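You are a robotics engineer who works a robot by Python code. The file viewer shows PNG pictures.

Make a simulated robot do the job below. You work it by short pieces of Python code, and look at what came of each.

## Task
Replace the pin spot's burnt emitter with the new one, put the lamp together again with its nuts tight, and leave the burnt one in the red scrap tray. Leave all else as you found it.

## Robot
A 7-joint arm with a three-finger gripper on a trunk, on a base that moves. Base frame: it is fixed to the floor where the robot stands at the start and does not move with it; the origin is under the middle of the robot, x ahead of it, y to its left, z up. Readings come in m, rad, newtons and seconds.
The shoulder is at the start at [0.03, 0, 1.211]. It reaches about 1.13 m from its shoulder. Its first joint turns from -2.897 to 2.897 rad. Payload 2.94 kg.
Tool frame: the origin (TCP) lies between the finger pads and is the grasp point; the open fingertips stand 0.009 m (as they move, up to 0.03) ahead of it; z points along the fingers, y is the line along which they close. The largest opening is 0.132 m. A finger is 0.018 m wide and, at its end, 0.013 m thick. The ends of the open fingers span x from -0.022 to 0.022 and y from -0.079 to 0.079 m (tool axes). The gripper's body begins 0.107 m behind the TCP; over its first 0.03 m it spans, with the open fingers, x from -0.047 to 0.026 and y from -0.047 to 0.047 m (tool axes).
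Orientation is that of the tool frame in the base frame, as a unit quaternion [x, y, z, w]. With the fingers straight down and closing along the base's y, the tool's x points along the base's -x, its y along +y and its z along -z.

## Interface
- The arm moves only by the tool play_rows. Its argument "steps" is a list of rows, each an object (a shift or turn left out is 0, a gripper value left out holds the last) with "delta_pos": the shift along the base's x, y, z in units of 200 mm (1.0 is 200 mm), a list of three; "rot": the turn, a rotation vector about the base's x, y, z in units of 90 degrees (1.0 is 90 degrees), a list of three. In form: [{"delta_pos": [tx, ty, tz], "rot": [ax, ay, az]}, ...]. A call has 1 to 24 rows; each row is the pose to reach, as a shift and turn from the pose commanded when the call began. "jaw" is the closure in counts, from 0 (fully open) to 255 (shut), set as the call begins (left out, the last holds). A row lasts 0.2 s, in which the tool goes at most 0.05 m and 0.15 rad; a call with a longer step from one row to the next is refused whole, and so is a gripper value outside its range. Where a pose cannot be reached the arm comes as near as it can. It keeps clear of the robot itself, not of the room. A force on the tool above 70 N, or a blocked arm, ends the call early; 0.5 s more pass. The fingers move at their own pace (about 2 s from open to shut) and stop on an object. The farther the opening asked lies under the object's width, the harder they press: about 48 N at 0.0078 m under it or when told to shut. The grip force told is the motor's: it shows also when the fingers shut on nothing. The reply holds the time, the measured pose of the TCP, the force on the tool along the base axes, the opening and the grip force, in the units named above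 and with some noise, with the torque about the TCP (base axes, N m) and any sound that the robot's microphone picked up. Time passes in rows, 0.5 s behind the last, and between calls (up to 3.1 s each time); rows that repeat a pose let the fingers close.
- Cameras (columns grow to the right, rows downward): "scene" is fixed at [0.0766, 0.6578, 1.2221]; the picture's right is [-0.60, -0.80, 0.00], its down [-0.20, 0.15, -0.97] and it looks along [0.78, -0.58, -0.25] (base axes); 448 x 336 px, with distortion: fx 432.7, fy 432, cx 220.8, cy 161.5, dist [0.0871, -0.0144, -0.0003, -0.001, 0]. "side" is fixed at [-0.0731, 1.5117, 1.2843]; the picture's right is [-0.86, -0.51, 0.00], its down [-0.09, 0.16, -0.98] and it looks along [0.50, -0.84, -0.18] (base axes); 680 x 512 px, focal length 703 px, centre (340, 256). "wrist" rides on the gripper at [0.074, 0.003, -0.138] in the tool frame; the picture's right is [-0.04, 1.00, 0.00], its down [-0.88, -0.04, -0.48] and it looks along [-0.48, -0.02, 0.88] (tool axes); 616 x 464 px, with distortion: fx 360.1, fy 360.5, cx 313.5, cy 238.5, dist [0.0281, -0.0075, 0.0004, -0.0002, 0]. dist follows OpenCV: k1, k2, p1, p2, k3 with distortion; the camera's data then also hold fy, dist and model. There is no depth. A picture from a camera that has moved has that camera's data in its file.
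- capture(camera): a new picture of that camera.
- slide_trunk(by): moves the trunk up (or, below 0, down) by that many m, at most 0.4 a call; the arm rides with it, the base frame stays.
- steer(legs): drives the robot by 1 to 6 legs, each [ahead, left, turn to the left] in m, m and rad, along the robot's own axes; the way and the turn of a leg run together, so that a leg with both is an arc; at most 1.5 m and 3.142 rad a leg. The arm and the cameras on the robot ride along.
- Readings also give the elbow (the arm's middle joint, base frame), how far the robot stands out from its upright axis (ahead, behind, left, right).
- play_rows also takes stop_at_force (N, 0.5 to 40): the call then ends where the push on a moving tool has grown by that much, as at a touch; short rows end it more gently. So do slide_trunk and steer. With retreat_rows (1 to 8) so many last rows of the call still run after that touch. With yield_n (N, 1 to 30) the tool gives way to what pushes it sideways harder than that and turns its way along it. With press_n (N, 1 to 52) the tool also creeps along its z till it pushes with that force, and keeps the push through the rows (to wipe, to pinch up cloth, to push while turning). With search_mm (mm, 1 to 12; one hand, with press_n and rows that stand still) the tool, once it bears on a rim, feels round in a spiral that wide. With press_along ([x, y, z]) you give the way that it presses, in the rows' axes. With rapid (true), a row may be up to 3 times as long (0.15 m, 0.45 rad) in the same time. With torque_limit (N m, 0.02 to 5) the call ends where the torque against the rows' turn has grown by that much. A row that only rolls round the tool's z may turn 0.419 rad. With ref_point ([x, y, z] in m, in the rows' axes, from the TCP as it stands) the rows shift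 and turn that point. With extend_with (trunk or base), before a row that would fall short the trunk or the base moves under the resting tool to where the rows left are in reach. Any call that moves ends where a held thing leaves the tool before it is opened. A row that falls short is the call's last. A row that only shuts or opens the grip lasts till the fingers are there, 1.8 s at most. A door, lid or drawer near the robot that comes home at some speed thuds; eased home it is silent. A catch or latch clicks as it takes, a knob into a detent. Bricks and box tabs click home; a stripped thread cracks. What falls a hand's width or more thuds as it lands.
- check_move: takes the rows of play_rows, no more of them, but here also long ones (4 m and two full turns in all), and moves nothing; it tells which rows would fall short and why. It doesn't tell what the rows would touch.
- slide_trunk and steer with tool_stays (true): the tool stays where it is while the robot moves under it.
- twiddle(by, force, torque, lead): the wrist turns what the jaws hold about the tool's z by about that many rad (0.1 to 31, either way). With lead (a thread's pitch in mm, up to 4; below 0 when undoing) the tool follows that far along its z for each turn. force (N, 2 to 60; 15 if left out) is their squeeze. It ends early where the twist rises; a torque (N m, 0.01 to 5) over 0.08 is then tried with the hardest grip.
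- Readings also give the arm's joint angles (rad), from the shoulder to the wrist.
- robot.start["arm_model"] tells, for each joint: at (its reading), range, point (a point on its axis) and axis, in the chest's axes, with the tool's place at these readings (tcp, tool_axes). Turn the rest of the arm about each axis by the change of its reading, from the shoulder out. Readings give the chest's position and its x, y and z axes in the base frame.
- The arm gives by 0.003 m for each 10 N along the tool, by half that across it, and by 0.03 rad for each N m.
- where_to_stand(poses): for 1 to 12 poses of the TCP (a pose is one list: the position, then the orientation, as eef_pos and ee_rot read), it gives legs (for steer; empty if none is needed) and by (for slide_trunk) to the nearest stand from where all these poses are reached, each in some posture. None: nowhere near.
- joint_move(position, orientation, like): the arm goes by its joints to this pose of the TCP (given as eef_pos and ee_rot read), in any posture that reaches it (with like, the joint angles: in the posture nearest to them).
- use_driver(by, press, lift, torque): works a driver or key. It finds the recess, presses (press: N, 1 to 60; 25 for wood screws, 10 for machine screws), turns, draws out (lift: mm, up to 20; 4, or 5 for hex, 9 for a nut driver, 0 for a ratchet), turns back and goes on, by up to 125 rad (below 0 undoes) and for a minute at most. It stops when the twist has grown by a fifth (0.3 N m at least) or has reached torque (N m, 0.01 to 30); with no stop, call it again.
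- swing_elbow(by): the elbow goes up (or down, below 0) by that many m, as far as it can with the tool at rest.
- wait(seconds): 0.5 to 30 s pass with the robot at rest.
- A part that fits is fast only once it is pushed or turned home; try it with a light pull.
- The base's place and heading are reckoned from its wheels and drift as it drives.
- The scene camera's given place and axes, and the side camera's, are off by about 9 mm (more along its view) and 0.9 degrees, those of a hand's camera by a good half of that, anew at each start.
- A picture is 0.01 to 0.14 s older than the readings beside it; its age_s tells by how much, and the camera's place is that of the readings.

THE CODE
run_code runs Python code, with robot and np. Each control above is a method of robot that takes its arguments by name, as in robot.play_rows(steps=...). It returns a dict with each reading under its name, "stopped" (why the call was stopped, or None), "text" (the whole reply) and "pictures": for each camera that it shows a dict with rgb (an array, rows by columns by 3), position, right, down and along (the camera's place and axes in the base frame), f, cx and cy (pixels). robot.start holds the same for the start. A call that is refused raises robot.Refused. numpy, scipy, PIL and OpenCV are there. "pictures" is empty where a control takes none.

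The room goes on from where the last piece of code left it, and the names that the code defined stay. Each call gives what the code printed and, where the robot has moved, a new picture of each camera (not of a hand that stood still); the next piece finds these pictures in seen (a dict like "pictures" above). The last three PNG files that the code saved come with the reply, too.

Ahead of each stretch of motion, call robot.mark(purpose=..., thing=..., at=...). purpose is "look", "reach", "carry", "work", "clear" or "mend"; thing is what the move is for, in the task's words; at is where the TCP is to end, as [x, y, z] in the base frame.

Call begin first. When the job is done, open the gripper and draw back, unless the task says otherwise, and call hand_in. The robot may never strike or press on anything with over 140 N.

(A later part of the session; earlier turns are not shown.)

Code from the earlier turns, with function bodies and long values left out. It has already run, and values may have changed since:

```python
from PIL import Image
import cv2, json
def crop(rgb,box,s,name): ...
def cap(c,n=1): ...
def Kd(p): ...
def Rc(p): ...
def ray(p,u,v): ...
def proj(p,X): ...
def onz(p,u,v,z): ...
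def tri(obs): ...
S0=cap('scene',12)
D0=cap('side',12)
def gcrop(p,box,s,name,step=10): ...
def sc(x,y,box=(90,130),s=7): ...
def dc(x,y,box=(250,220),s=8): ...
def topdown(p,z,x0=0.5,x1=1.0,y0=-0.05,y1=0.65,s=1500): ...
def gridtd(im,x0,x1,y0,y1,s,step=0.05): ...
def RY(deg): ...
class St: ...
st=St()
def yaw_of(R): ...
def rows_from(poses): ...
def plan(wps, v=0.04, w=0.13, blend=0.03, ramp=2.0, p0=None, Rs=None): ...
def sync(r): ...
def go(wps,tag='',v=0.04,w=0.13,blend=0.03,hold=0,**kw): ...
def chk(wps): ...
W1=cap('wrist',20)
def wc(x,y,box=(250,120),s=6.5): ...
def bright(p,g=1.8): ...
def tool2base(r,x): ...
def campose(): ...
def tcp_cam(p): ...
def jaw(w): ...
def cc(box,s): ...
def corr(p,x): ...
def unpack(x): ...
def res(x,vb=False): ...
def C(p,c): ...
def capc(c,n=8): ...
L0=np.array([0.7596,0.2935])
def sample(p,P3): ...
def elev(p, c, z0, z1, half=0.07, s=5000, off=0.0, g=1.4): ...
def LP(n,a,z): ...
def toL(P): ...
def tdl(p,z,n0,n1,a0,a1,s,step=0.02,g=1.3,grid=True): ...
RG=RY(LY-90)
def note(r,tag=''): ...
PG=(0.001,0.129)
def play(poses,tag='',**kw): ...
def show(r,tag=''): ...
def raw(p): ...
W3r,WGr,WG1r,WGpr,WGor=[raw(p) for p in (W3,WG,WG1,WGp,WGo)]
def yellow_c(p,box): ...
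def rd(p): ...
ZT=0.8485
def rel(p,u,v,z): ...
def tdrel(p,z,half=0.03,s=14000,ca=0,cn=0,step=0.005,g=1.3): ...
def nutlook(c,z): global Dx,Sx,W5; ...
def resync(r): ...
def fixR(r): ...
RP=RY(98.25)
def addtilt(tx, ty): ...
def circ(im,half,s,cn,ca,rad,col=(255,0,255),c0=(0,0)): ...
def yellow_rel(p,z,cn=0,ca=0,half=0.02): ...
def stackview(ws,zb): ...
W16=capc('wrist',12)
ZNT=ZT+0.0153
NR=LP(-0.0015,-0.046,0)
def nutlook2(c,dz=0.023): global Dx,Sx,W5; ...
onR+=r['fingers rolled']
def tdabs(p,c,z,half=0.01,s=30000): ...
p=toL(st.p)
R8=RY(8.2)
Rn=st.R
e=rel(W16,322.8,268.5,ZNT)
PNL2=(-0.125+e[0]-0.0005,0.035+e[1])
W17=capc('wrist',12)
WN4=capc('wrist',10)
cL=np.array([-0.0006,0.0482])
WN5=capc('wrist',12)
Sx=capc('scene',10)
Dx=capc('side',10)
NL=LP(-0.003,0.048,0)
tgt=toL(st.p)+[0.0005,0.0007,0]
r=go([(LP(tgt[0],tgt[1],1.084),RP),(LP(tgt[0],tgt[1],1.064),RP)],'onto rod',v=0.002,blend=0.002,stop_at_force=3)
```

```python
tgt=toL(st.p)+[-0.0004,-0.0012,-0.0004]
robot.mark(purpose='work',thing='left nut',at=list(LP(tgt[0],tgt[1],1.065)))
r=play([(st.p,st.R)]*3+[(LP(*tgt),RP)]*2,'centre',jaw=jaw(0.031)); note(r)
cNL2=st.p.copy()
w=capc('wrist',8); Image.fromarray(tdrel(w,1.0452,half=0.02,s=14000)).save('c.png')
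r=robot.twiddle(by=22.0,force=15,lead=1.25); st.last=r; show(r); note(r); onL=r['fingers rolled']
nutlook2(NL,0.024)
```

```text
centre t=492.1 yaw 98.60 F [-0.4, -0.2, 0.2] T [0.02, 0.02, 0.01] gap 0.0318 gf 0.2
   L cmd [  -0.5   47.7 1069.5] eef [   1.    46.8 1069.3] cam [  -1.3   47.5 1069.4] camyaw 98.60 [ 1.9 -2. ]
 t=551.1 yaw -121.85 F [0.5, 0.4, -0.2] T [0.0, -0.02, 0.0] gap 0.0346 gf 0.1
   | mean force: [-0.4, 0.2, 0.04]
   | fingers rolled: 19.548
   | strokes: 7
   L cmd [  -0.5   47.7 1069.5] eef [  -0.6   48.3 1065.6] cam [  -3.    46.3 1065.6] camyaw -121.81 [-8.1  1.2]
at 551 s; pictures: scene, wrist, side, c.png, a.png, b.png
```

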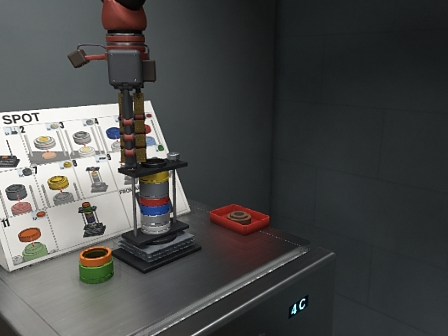

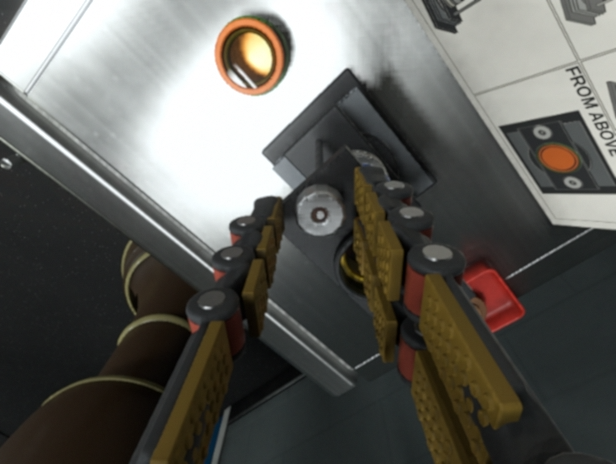

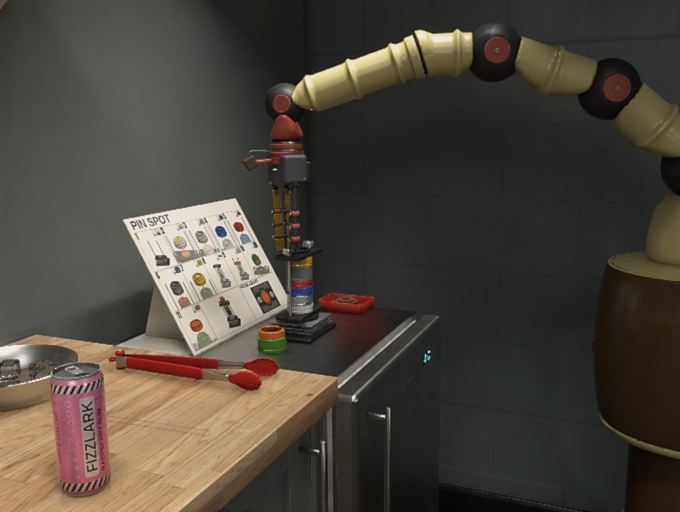

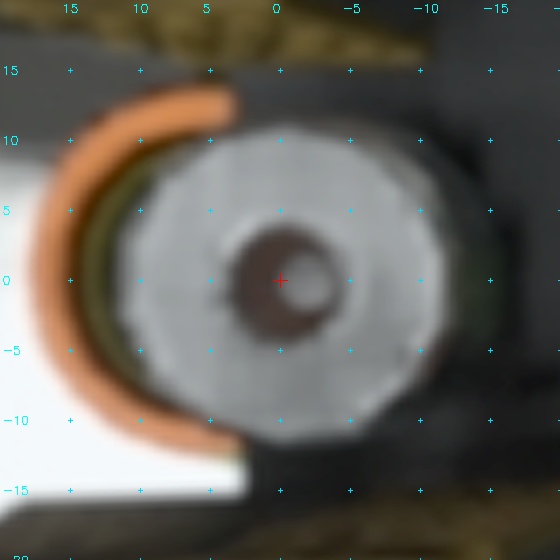

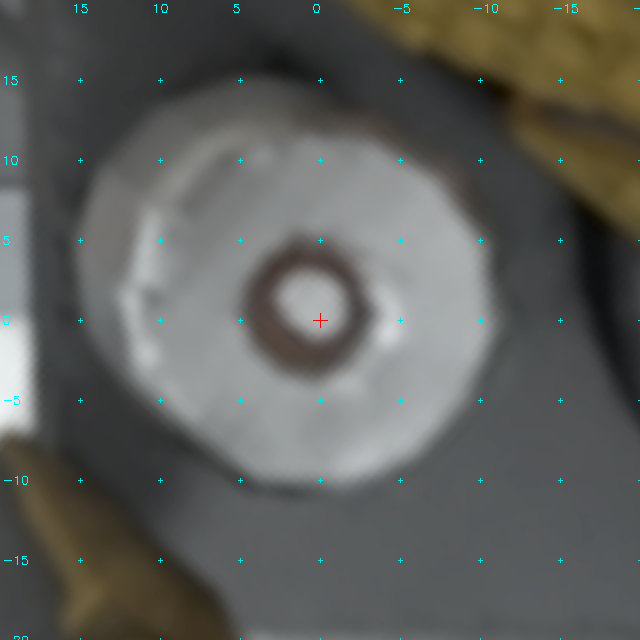

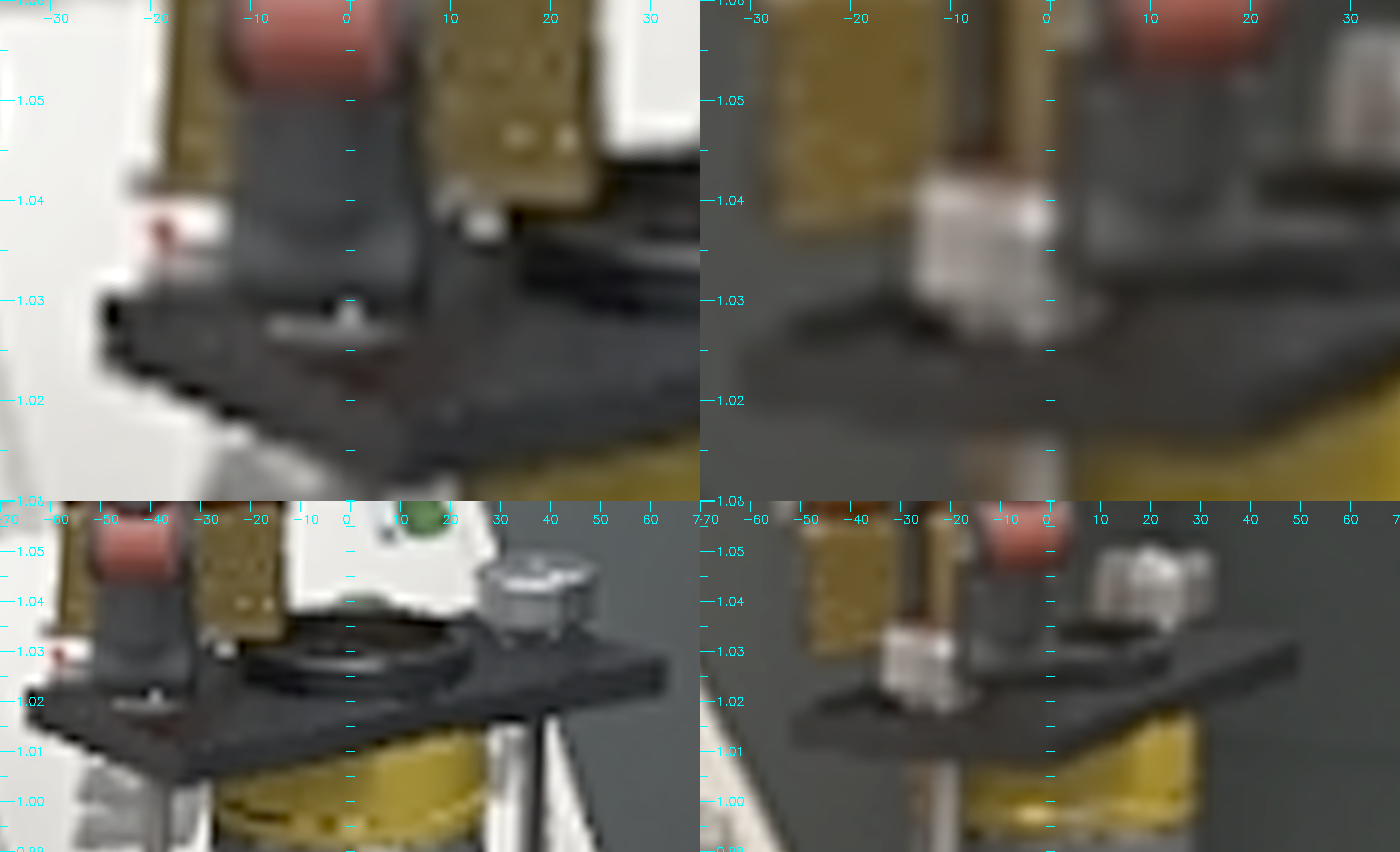

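```python
Sb=capc('scene',8); Db=capc('side',8)
robot.mark(purpose='work',thing='left nut',at=list(LP(-0.0005,0.0477,1.064)))
r=robot.twiddle(by=12.0,force=15,torque=0.4,lead=1.25); st.last=r; show(r); note(r); onL+=r['fingers rolled']; print(onL)
nutlook2(NL,0.024)
```

```text
t=605.8 yaw -7.68 F [-0.2, 0.2, 0.3] T [-0.01, 0.01, -0.01] gap 0.0346 gf 0.1
   | mean force: [0.5, -0.1, 0.54]
   | fingers rolled: 7.226
   | strokes: 6
   | stopped: the twist at the wrist rose to the torque asked for
   L cmd [  -0.5   47.7 1069.5] eef [   1.    47.8 1065.8] cam [  -1.3   47.9 1064.7] camyaw -7.75 [-4.8 12.3]
26.773999999999997
at 606 s; pictures: scene, wrist, side, a.png, b.png
```

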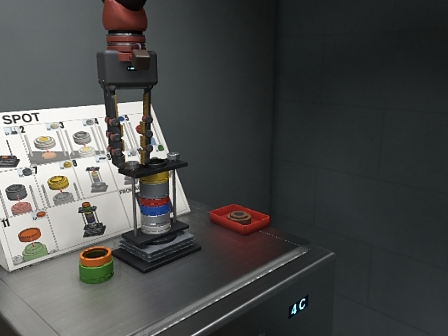

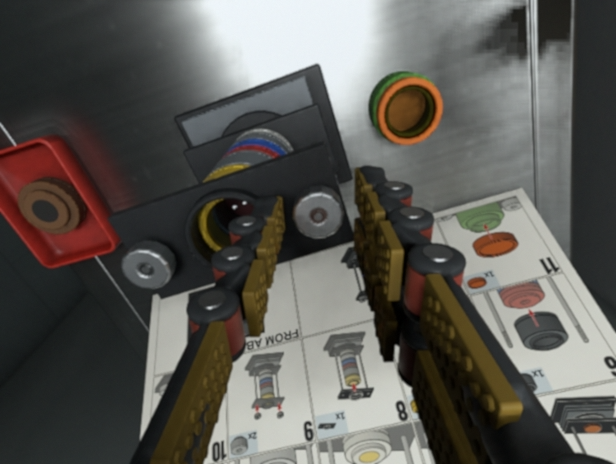

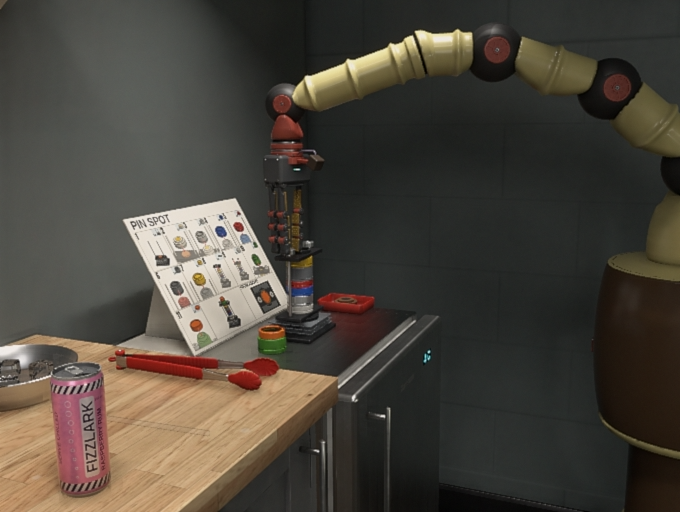

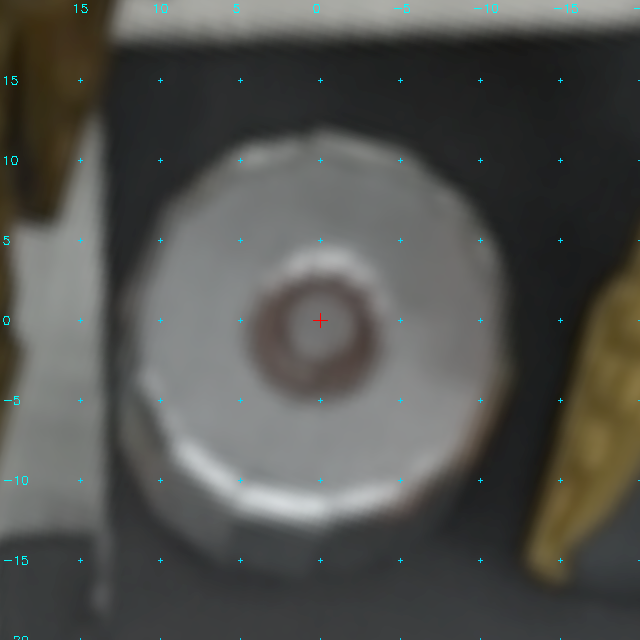

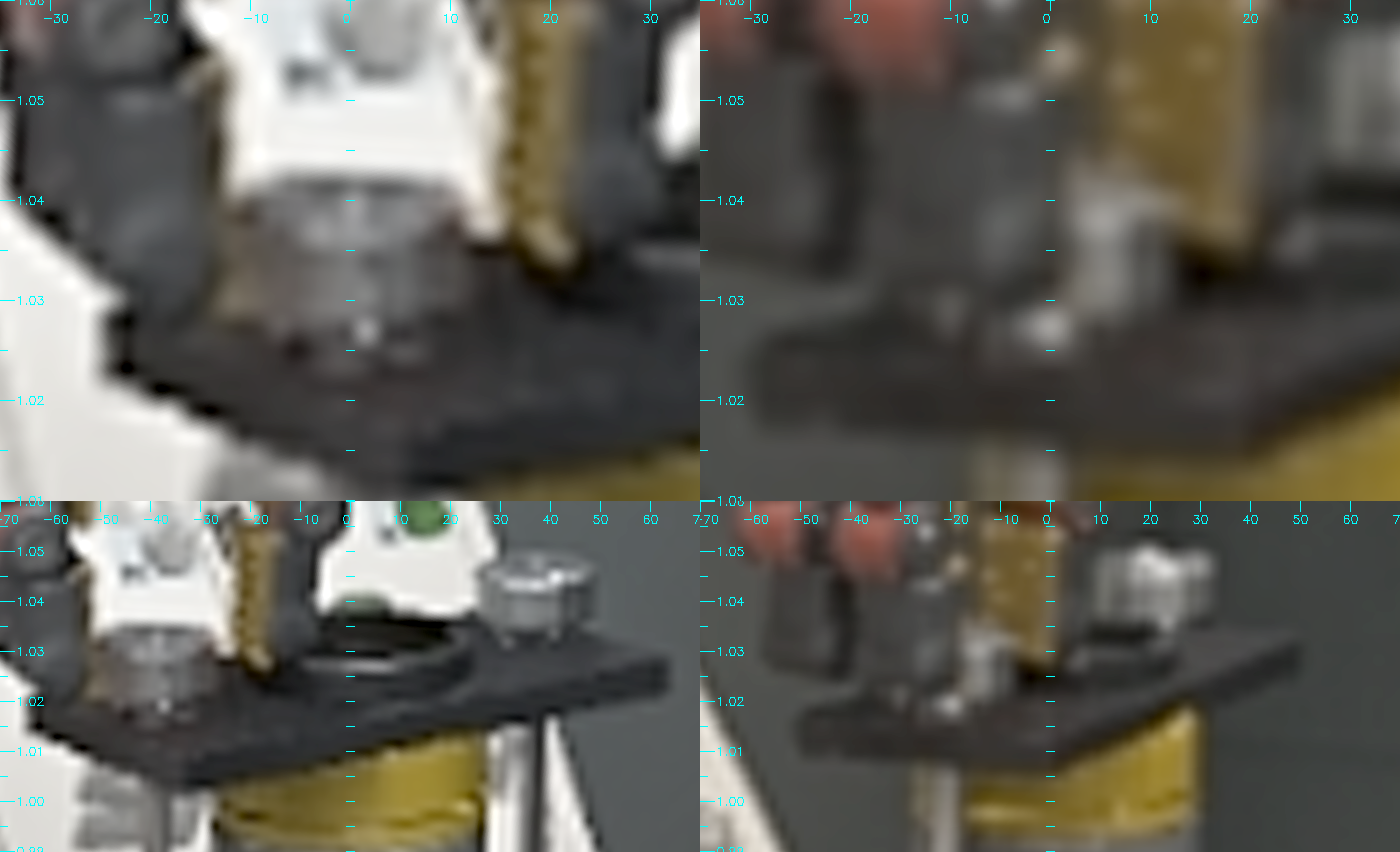

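```python
resync(r); print(toL(st.p),yaw_of(st.R),st.R.apply([0,0,1]))
p=toL(st.p); Rn=st.R
robot.mark(purpose='reach',thing='right nut',at=list(LP(0.0012,-0.0458,1.0645)))
r=go([(LP(p[0],p[1],1.09),Rn,0.012),(LP(0.0012,-0.0458,1.092),RY(80),0.03),(LP(0.0012,-0.0458,1.079),RY(90),0.008)],'to nut',v=0.03,blend=0.012,hold=1); note(r)
W18=capc('wrist',12)
Image.fromarray(tdrel(W18,1.0405,half=0.025,s=14000)).save('a.png')
```

```text
[0.0012 0.0487 1.0644] -7.71547172051901 [-0.0051  0.0104 -0.9999]
to nut t=609.9 yaw 89.84 F [-0.4, 0.7, 0.2] T [0.0, 0.03, 0.01] gap 0.0346 gf 0.1
   L cmd [   1.2  -45.8 1079. ] eef [   1.1  -46.7 1077.7] cam [  -1.4  -46.3 1078.4] camyaw 89.73 [-5.5  5. ]
at 610 s; pictures: scene, wrist, side, a.png
```

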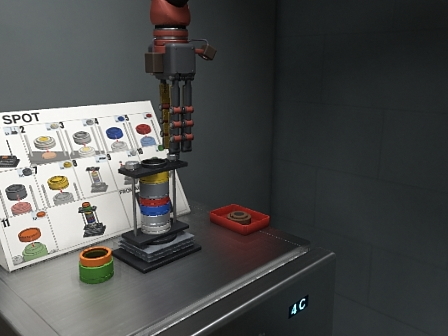

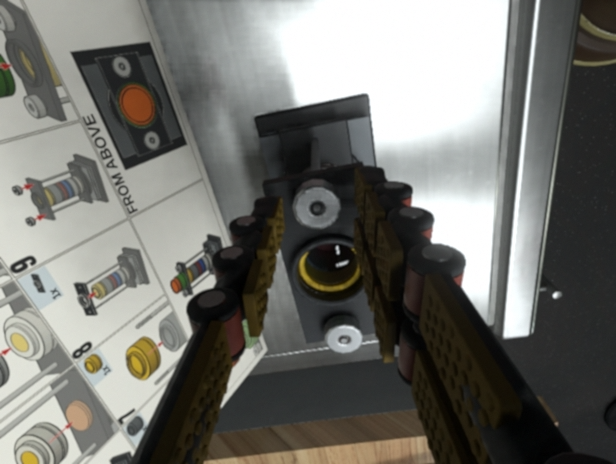

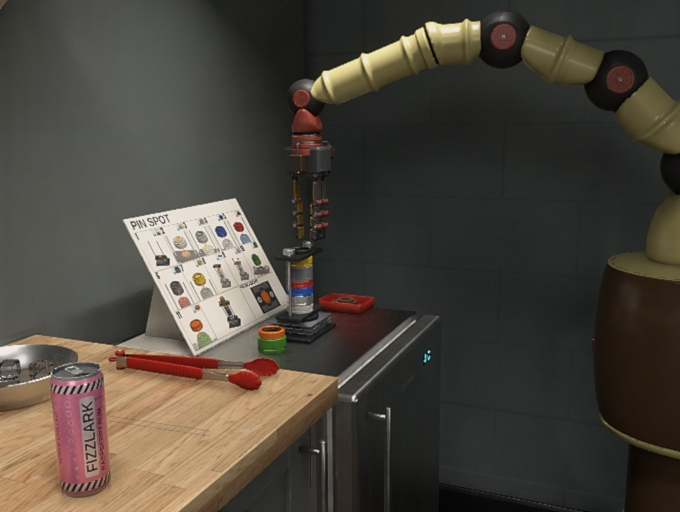

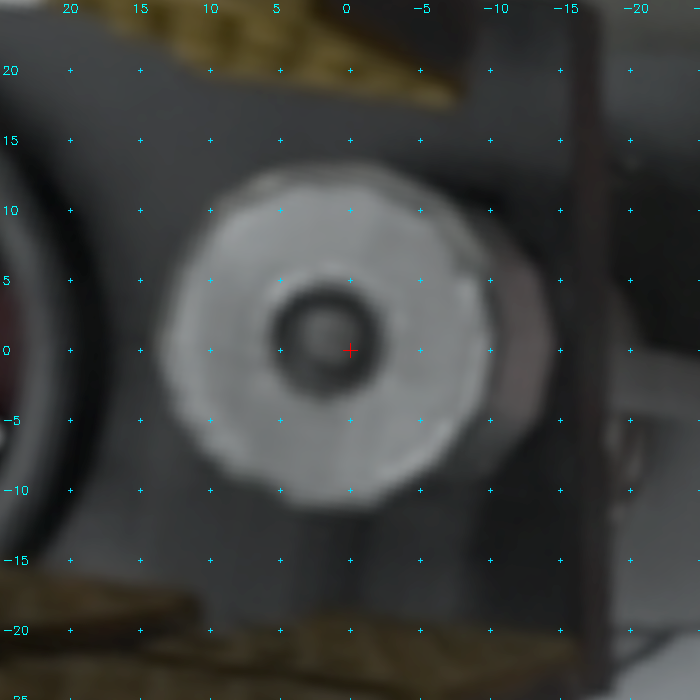

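```python
addtilt(-3,3)
tgt=toL(st.p)+[0.0005,0.0013,0]; tgt[2]=1.0652
r=go([(LP(*tgt),RY(90))],'down',v=0.005,hold=1); note(r)
w=capc('wrist',8); Image.fromarray(tdrel(w,1.0405,half=0.02,s=14000)).save('c.png')
print(r['ft_force'])
```

```text
down t=611.2 yaw 89.84 F [0.5, -0.6, -0.4] T [0.0, -0.07, 0.0] gap 0.0346 gf 0.0
   L cmd [   1.7  -44.5 1065.2] eef [   0.9  -45.8 1064.9] cam [  -2.9  -47.6 1063.9] camyaw 89.86 [-4.4  3.5]
[0.5, -0.6, -0.4]
at 611 s; pictures: scene, wrist, side, c.png
```

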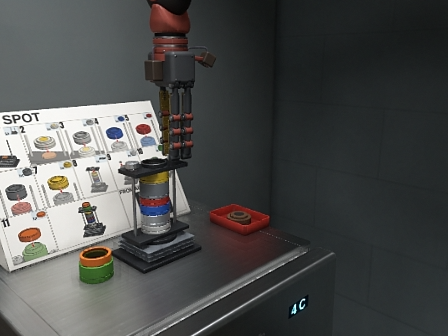

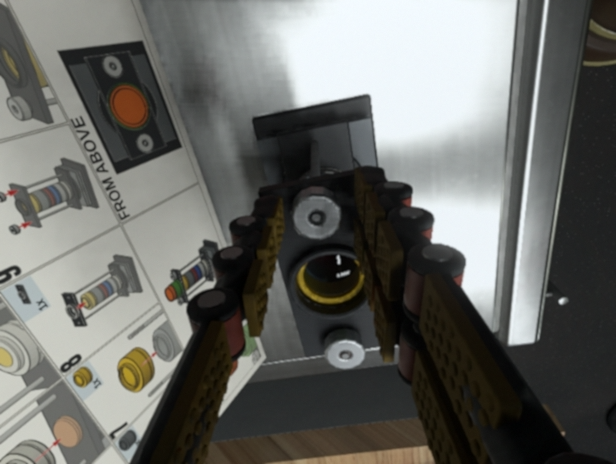

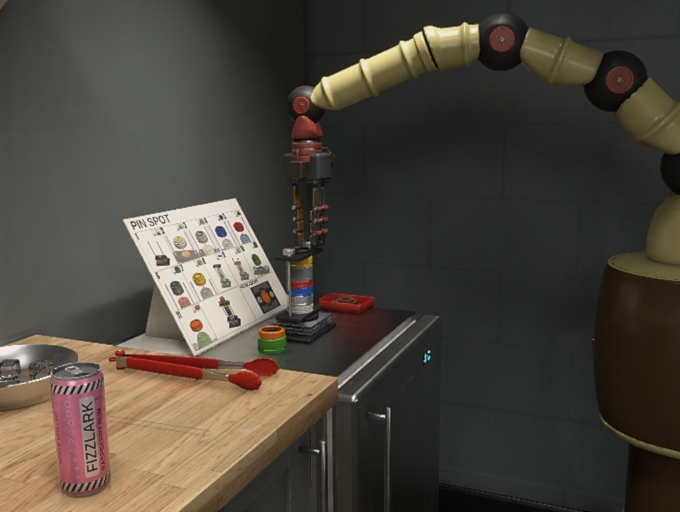

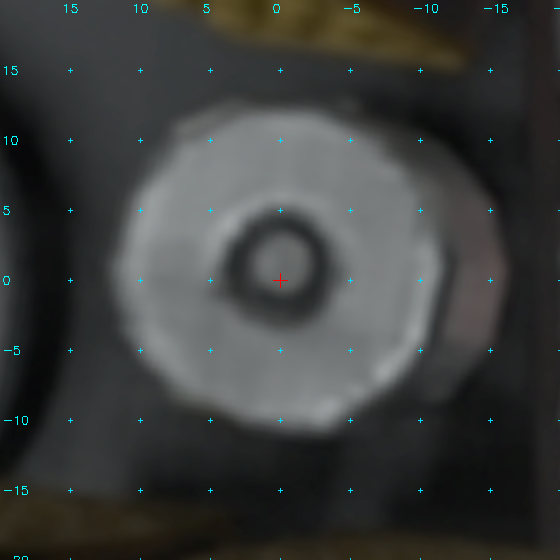

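```python
robot.mark(purpose='work',thing='right nut',at=list(LP(0.0017,-0.045,1.064)))
r=robot.twiddle(by=9.0,force=15,torque=0.4,lead=1.25); st.last=r; show(r); note(r); onR+=r['fingers rolled']; print(onR)
nutlook2(NR,0.024)
```

```text
t=653.0 yaw 28.38 F [-0.5, -0.1, 0.5] T [-0.01, 0.0, -0.01] gap 0.0346 gf 0.0
   | mean force: [0.03, -0.18, 0.06]
   | fingers rolled: 3.91
   | strokes: 6
   | stopped: the twist at the wrist rose to the torque asked for
   L cmd [   1.7  -44.5 1065.2] eef [   2.2  -45.9 1065.5] cam [  -0.4  -45.3 1066.6] camyaw 28.34 [ -2.  -11.2]
25.901
at 653 s; pictures: scene, wrist, side, a.png, b.png
```

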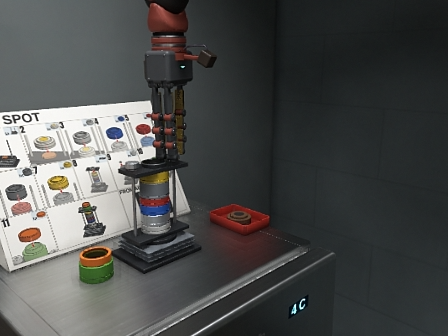

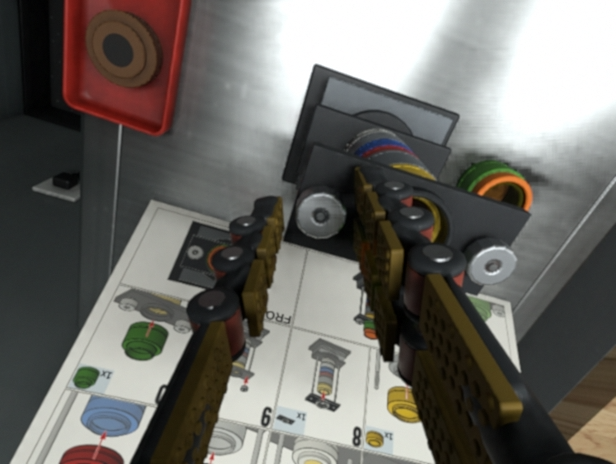

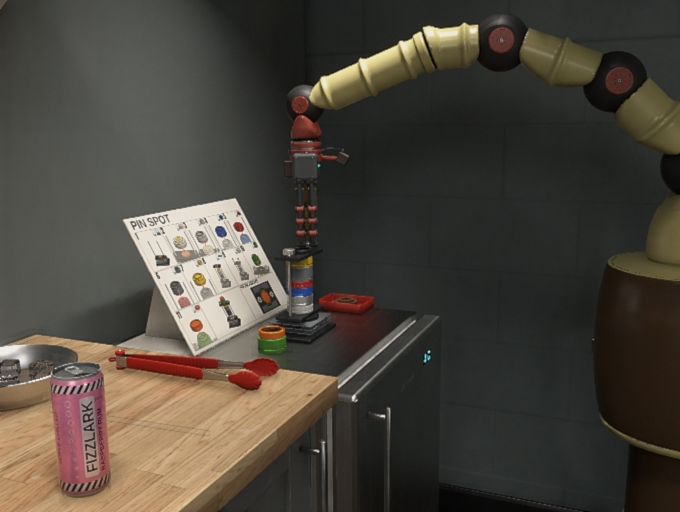

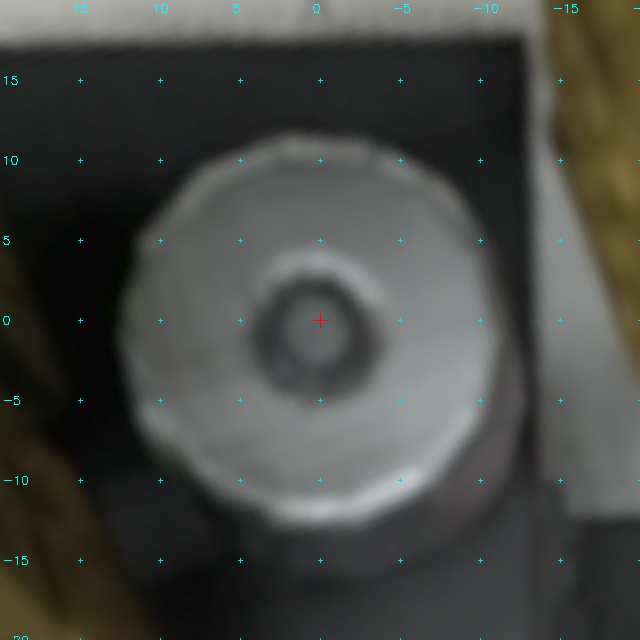

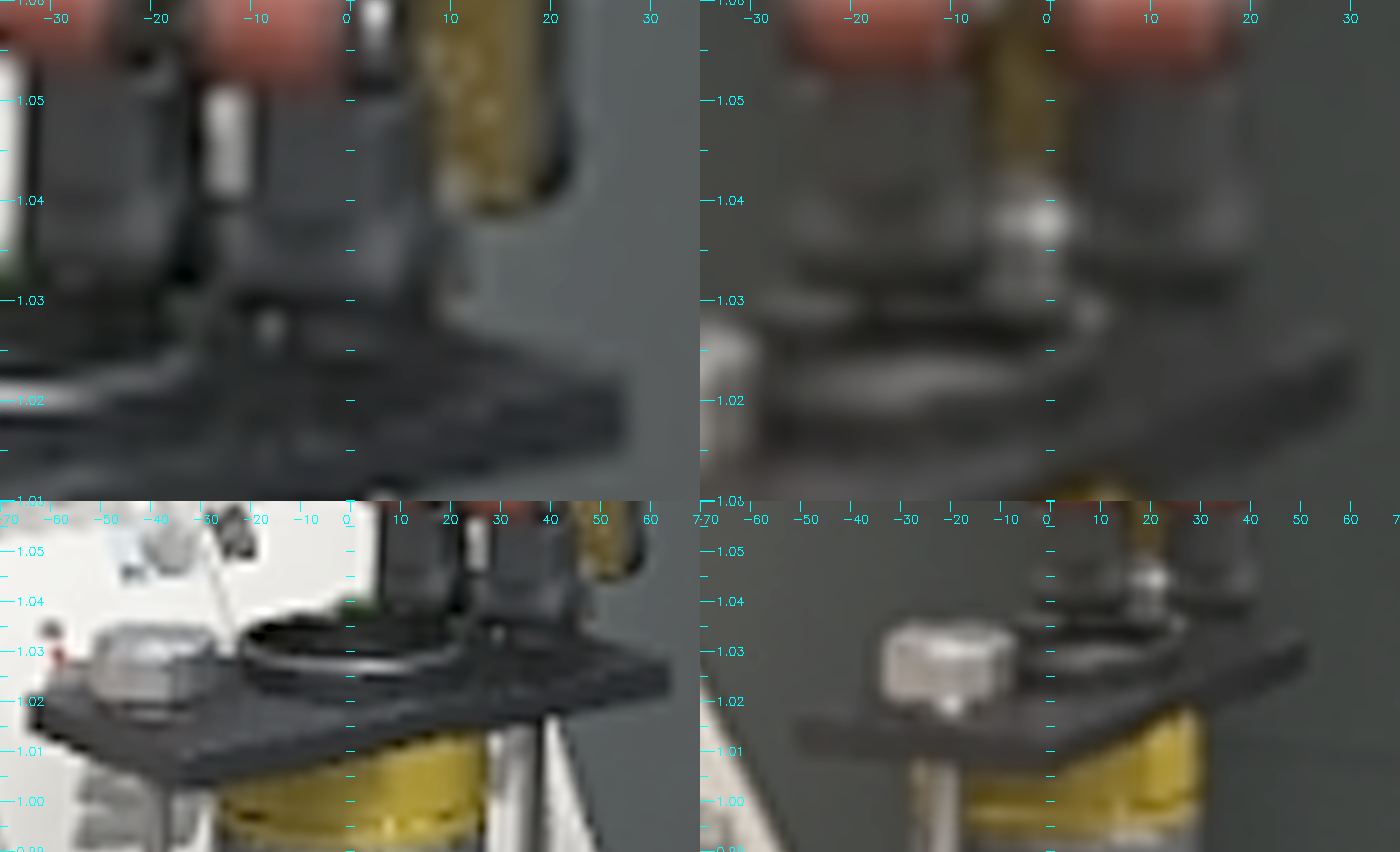

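```python
W19=capc('wrist',16); S9=capc('scene',20); D9=capc('side',20)
Image.fromarray(np.vstack([np.hstack([tdl(w,0.856,-0.075,0.135,-0.1,0.1,3600,grid=False) for w in (C(W1,'wrist'),W19)])])).save('a.png')
from scipy.optimize import minimize
def shift(a,b,box):
    A=cv2.cvtColor(a['rgb'],cv2.COLOR_RGB2GRAY).astype(np.float32)[box[1]:box[3],box[0]:box[2]]; B=cv2.cvtColor(b['rgb'],cv2.COLOR_RGB2GRAY).astype(np.float32)
    vv,uu=np.mgrid[box[1]:box[3],box[0]:box[2]].astype(np.float32)
    from scipy.ndimage import map_coordinates
    def f(x):
        b_=map_coordinates(B,[vv+x[1],uu+x[0]],order=3); return -np.corrcoef(A.ravel(),b_.ravel())[0,1]
    o=minimize(f,[0.,0.],method='Nelder-Mead',options={'initial_simplex':[[0,0],[.4,0],[0,.4]],'xatol':.005}); return np.round(o.x,2),round(-o.fun,3)
for nm,box in (('base left',(106,246,120,258)),('base near',(136,262,152,276)),('base right',(192,240,205,252)),('plate left',(113,165,121,176)),('plate near',(126,170,140,180)),('sheet',(40,170,80,200))):
    print(nm,shift(S0,S9,box),shift(S0,Sb,box))
Image.fromarray(np.vstack([np.hstack([elev(p_,L0,0.99,1.055,half=.07,s=5500) for p_ in ps]) for ps in ((C(S0,'scene'),C(D0,'side')),(S9,D9))])).save('b.png')
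```

```text
base left (array([0.72, 0.27]), np.float64(0.866)) (array([0.69, 0.24]), np.float64(0.863))
base near (array([0.67, 0.18]), np.float64(0.989)) (array([0.74, 0.19]), np.float64(0.986))
base right (array([ 0.27, -0.08]), np.float64(0.984)) (array([ 0.17, -0.06]), np.float64(0.982))
plate left (array([0.33, 0.51]), np.float64(0.979)) (array([ 0.18, -0.08]), np.float64(0.991))
plate near (array([0.38, 0.4 ]), np.float64(0.907)) (array([ 0.18, -0.28]), np.float64(0.917))
sheet (array([0.01, 0.  ]), np.float64(0.998)) (array([0.01, 0.01]), np.float64(0.964))
at 653 s; pictures: a.png, b.png
```

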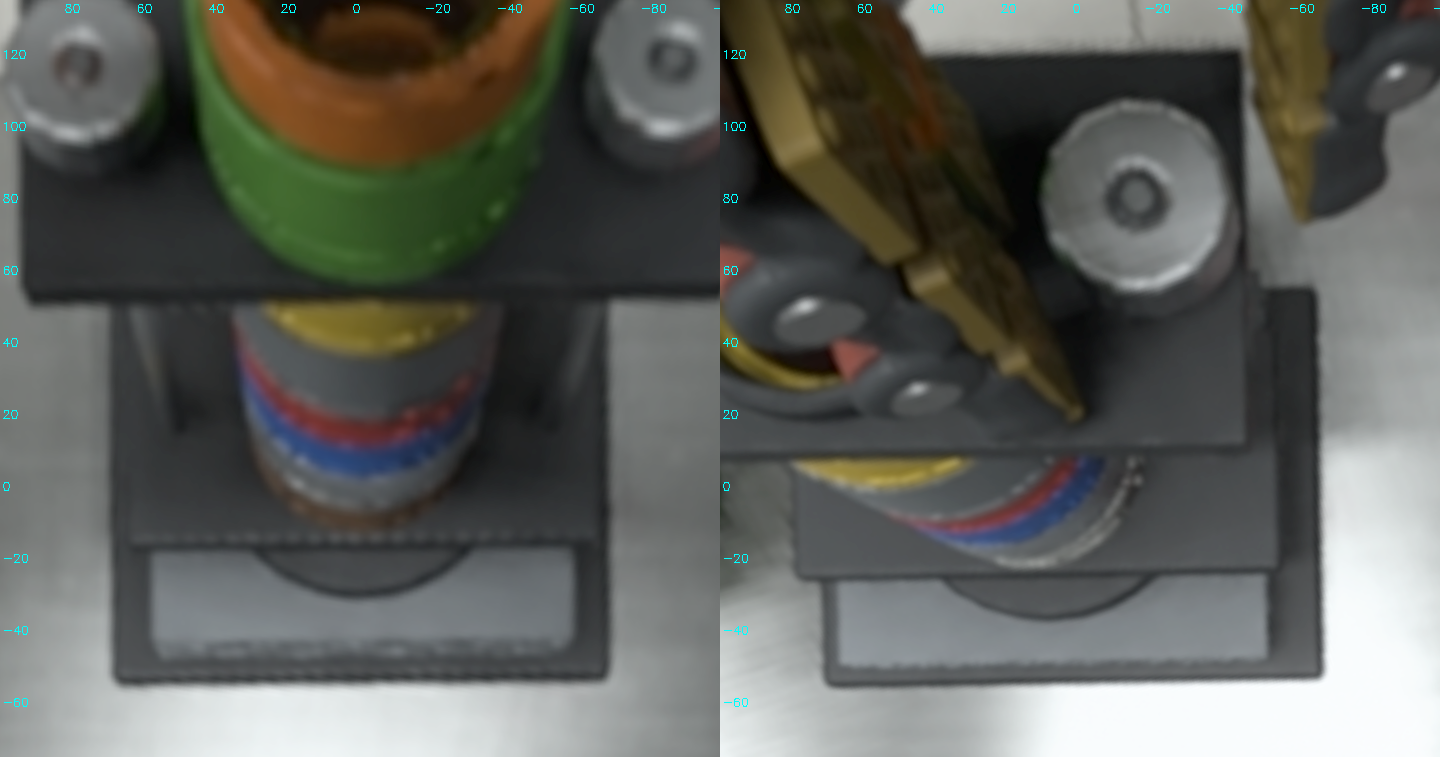

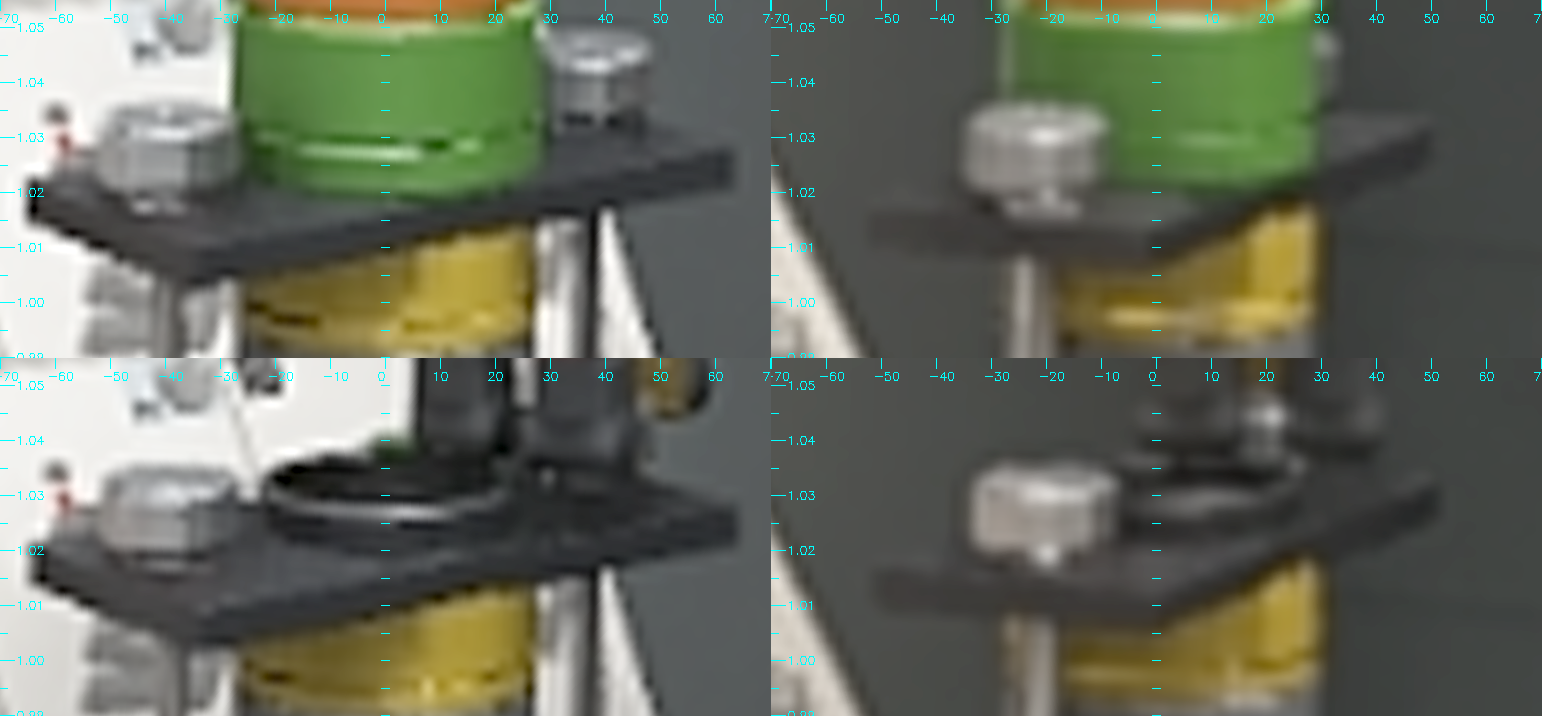

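```python
resync(r); print(toL(st.p),yaw_of(st.R),st.R.apply([0,0,1]))
p=toL(st.p); Rn=st.R
robot.mark(purpose='reach',thing='green ring with the orange ring on it',at=list(LP(*PG,0.882)))
ps=plan([(LP(p[0],p[1],1.10),Rn,0.018),(LP(0.001,0.125,1.10),RY(-65)),(LP(*PG,1.0),RG),(LP(*PG,0.935),RG,0.02)],0.04,0.135,0.02); print(len(ps))
r=play(ps+[ps[-1]]*(len(ps)<24),'to green',jaw=jaw(0.074)); note(r)
W20=capc('wrist',12)
zo=ZT+0.0438
Image.fromarray(np.hstack([circ(tdrel(w,zo,half=0.035,s=9000),0.035,9000,0,0,0.0209) for w in (C(WGor,'wrist'),W20)])).save('a.png')
```

```text
[ 0.0023 -0.0448  1.0652] 28.358963365050776 [-0.0005 -0.0117 -0.9999]
21
to green t=657.6 yaw -82.30 F [-0.1, 0.3, -0.4] T [-0.05, 0.0, -0.01] gap 0.074 gf 0.1
   L cmd [  1. 129. 935.] eef [  0.9 127.1 936. ] cam [ -2.1 127.1 934.6] camyaw -82.26 [-1.5  1.6]
at 658 s; pictures: scene, wrist, side, a.png
```

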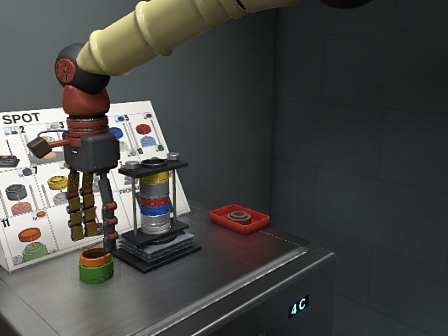

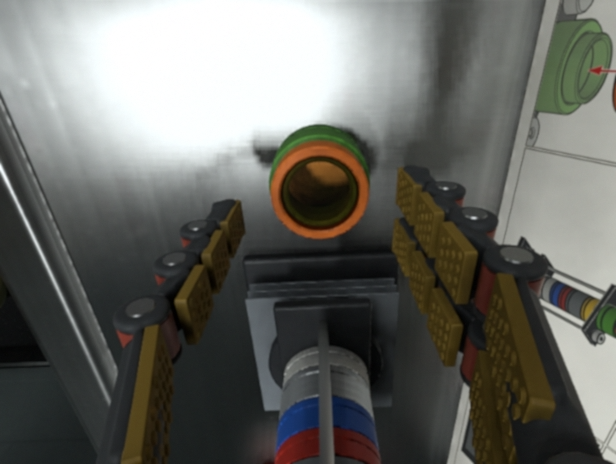

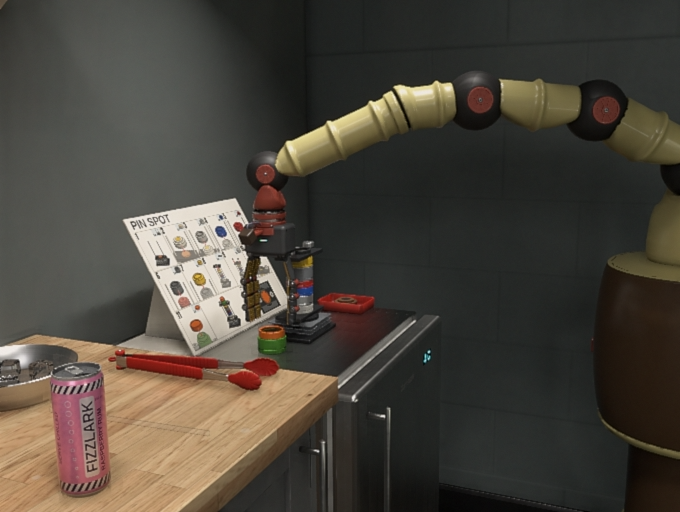

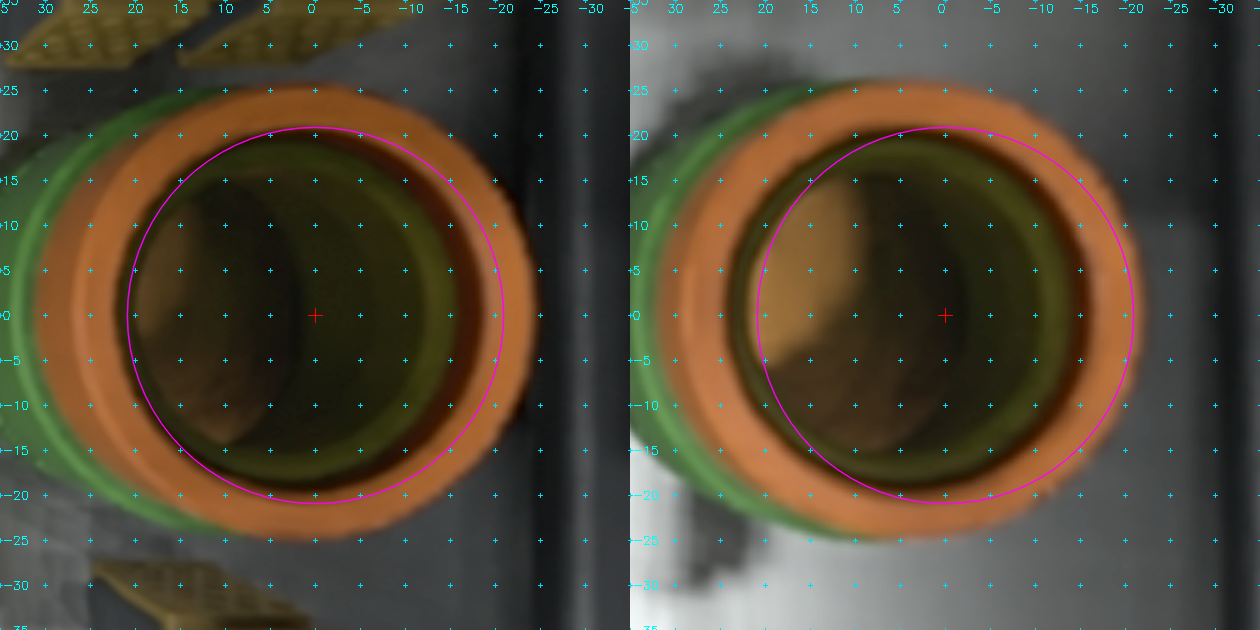

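```python
tgt=toL(st.p)+[0.0003,0.0024,0]; tgt[2]=0.8828
r=go([(LP(tgt[0],tgt[1],0.915),RG),(LP(*tgt),RG)],'down',v=0.012); note(r)
r=play([(st.p,st.R)],'grip',jaw=jaw(0.047)); note(r)
WG2=capc('wrist',10)
assert 0.053<r['finger_gap']<0.058
cGn=np.array([0.0008,0.0022])
robot.mark(purpose='carry',thing='green ring with the orange ring on it',at=list(LP(*cGn,1.06)))
r=go([(LP(tgt[0],tgt[1],0.92),RG,0.018),(LP(tgt[0],tgt[1],1.10),RG),(LP(*cGn,1.10),RG,0.028),(LP(*cGn,1.081),RG,0.008)],'carry',v=0.035,blend=0.02,hold=2); note(r)
WG3=capc('wrist',12); Sx=capc('scene',10); Dx=capc('side',10)
Image.fromarray(np.hstack([elev(Sx,L0,1.0,1.10,half=.07,s=5500),elev(Dx,L0,1.0,1.10,half=.07,s=5500)])).save('b.png')
Image.fromarray(np.hstack([bright(w,1.4)[30:330,225:415] for w in (WGr,WG1r,WG3)])).resize((570*3,900),Image.BICUBIC).save('a.png')
```

```text
down t=659.5 yaw -82.30 F [0.8, 0.1, -0.3] T [-0.05, 0.01, -0.07] gap 0.074 gf 0.2
   L cmd [  1.3 131.4 882.8] eef [  0.9 128.9 884.5] cam [ -0.3 128.  883.8] camyaw -82.35 [-0.6  0.7]
grip t=660.7 yaw -82.30 F [-0.6, -0.3, -0.1] T [-0.03, -0.02, 0.0] gap 0.0557 gf 39.8
   | mean force: [-0.03, 0.06, -0.15]
   L cmd [  1.3 131.4 882.8] eef [  0.8 129.2 884.4] cam [ -0.1 129.2 883.2] camyaw -82.39 [-1.3 -1. ]
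carry t=664.7 yaw -82.30 F [0.4, -0.2, -1.0] T [-0.01, -0.03, 0.02] gap 0.0557 gf 39.0
   | mean force: [0.13, -0.43, -0.45]
   L cmd [   0.8    2.2 1081. ] eef [   0.4    2.6 1080.7] cam [  -1.4    3.  1081.2] camyaw -82.37 [-1.7 -0.7]
at 665 s; pictures: scene, wrist, side, b.png, a.png
```

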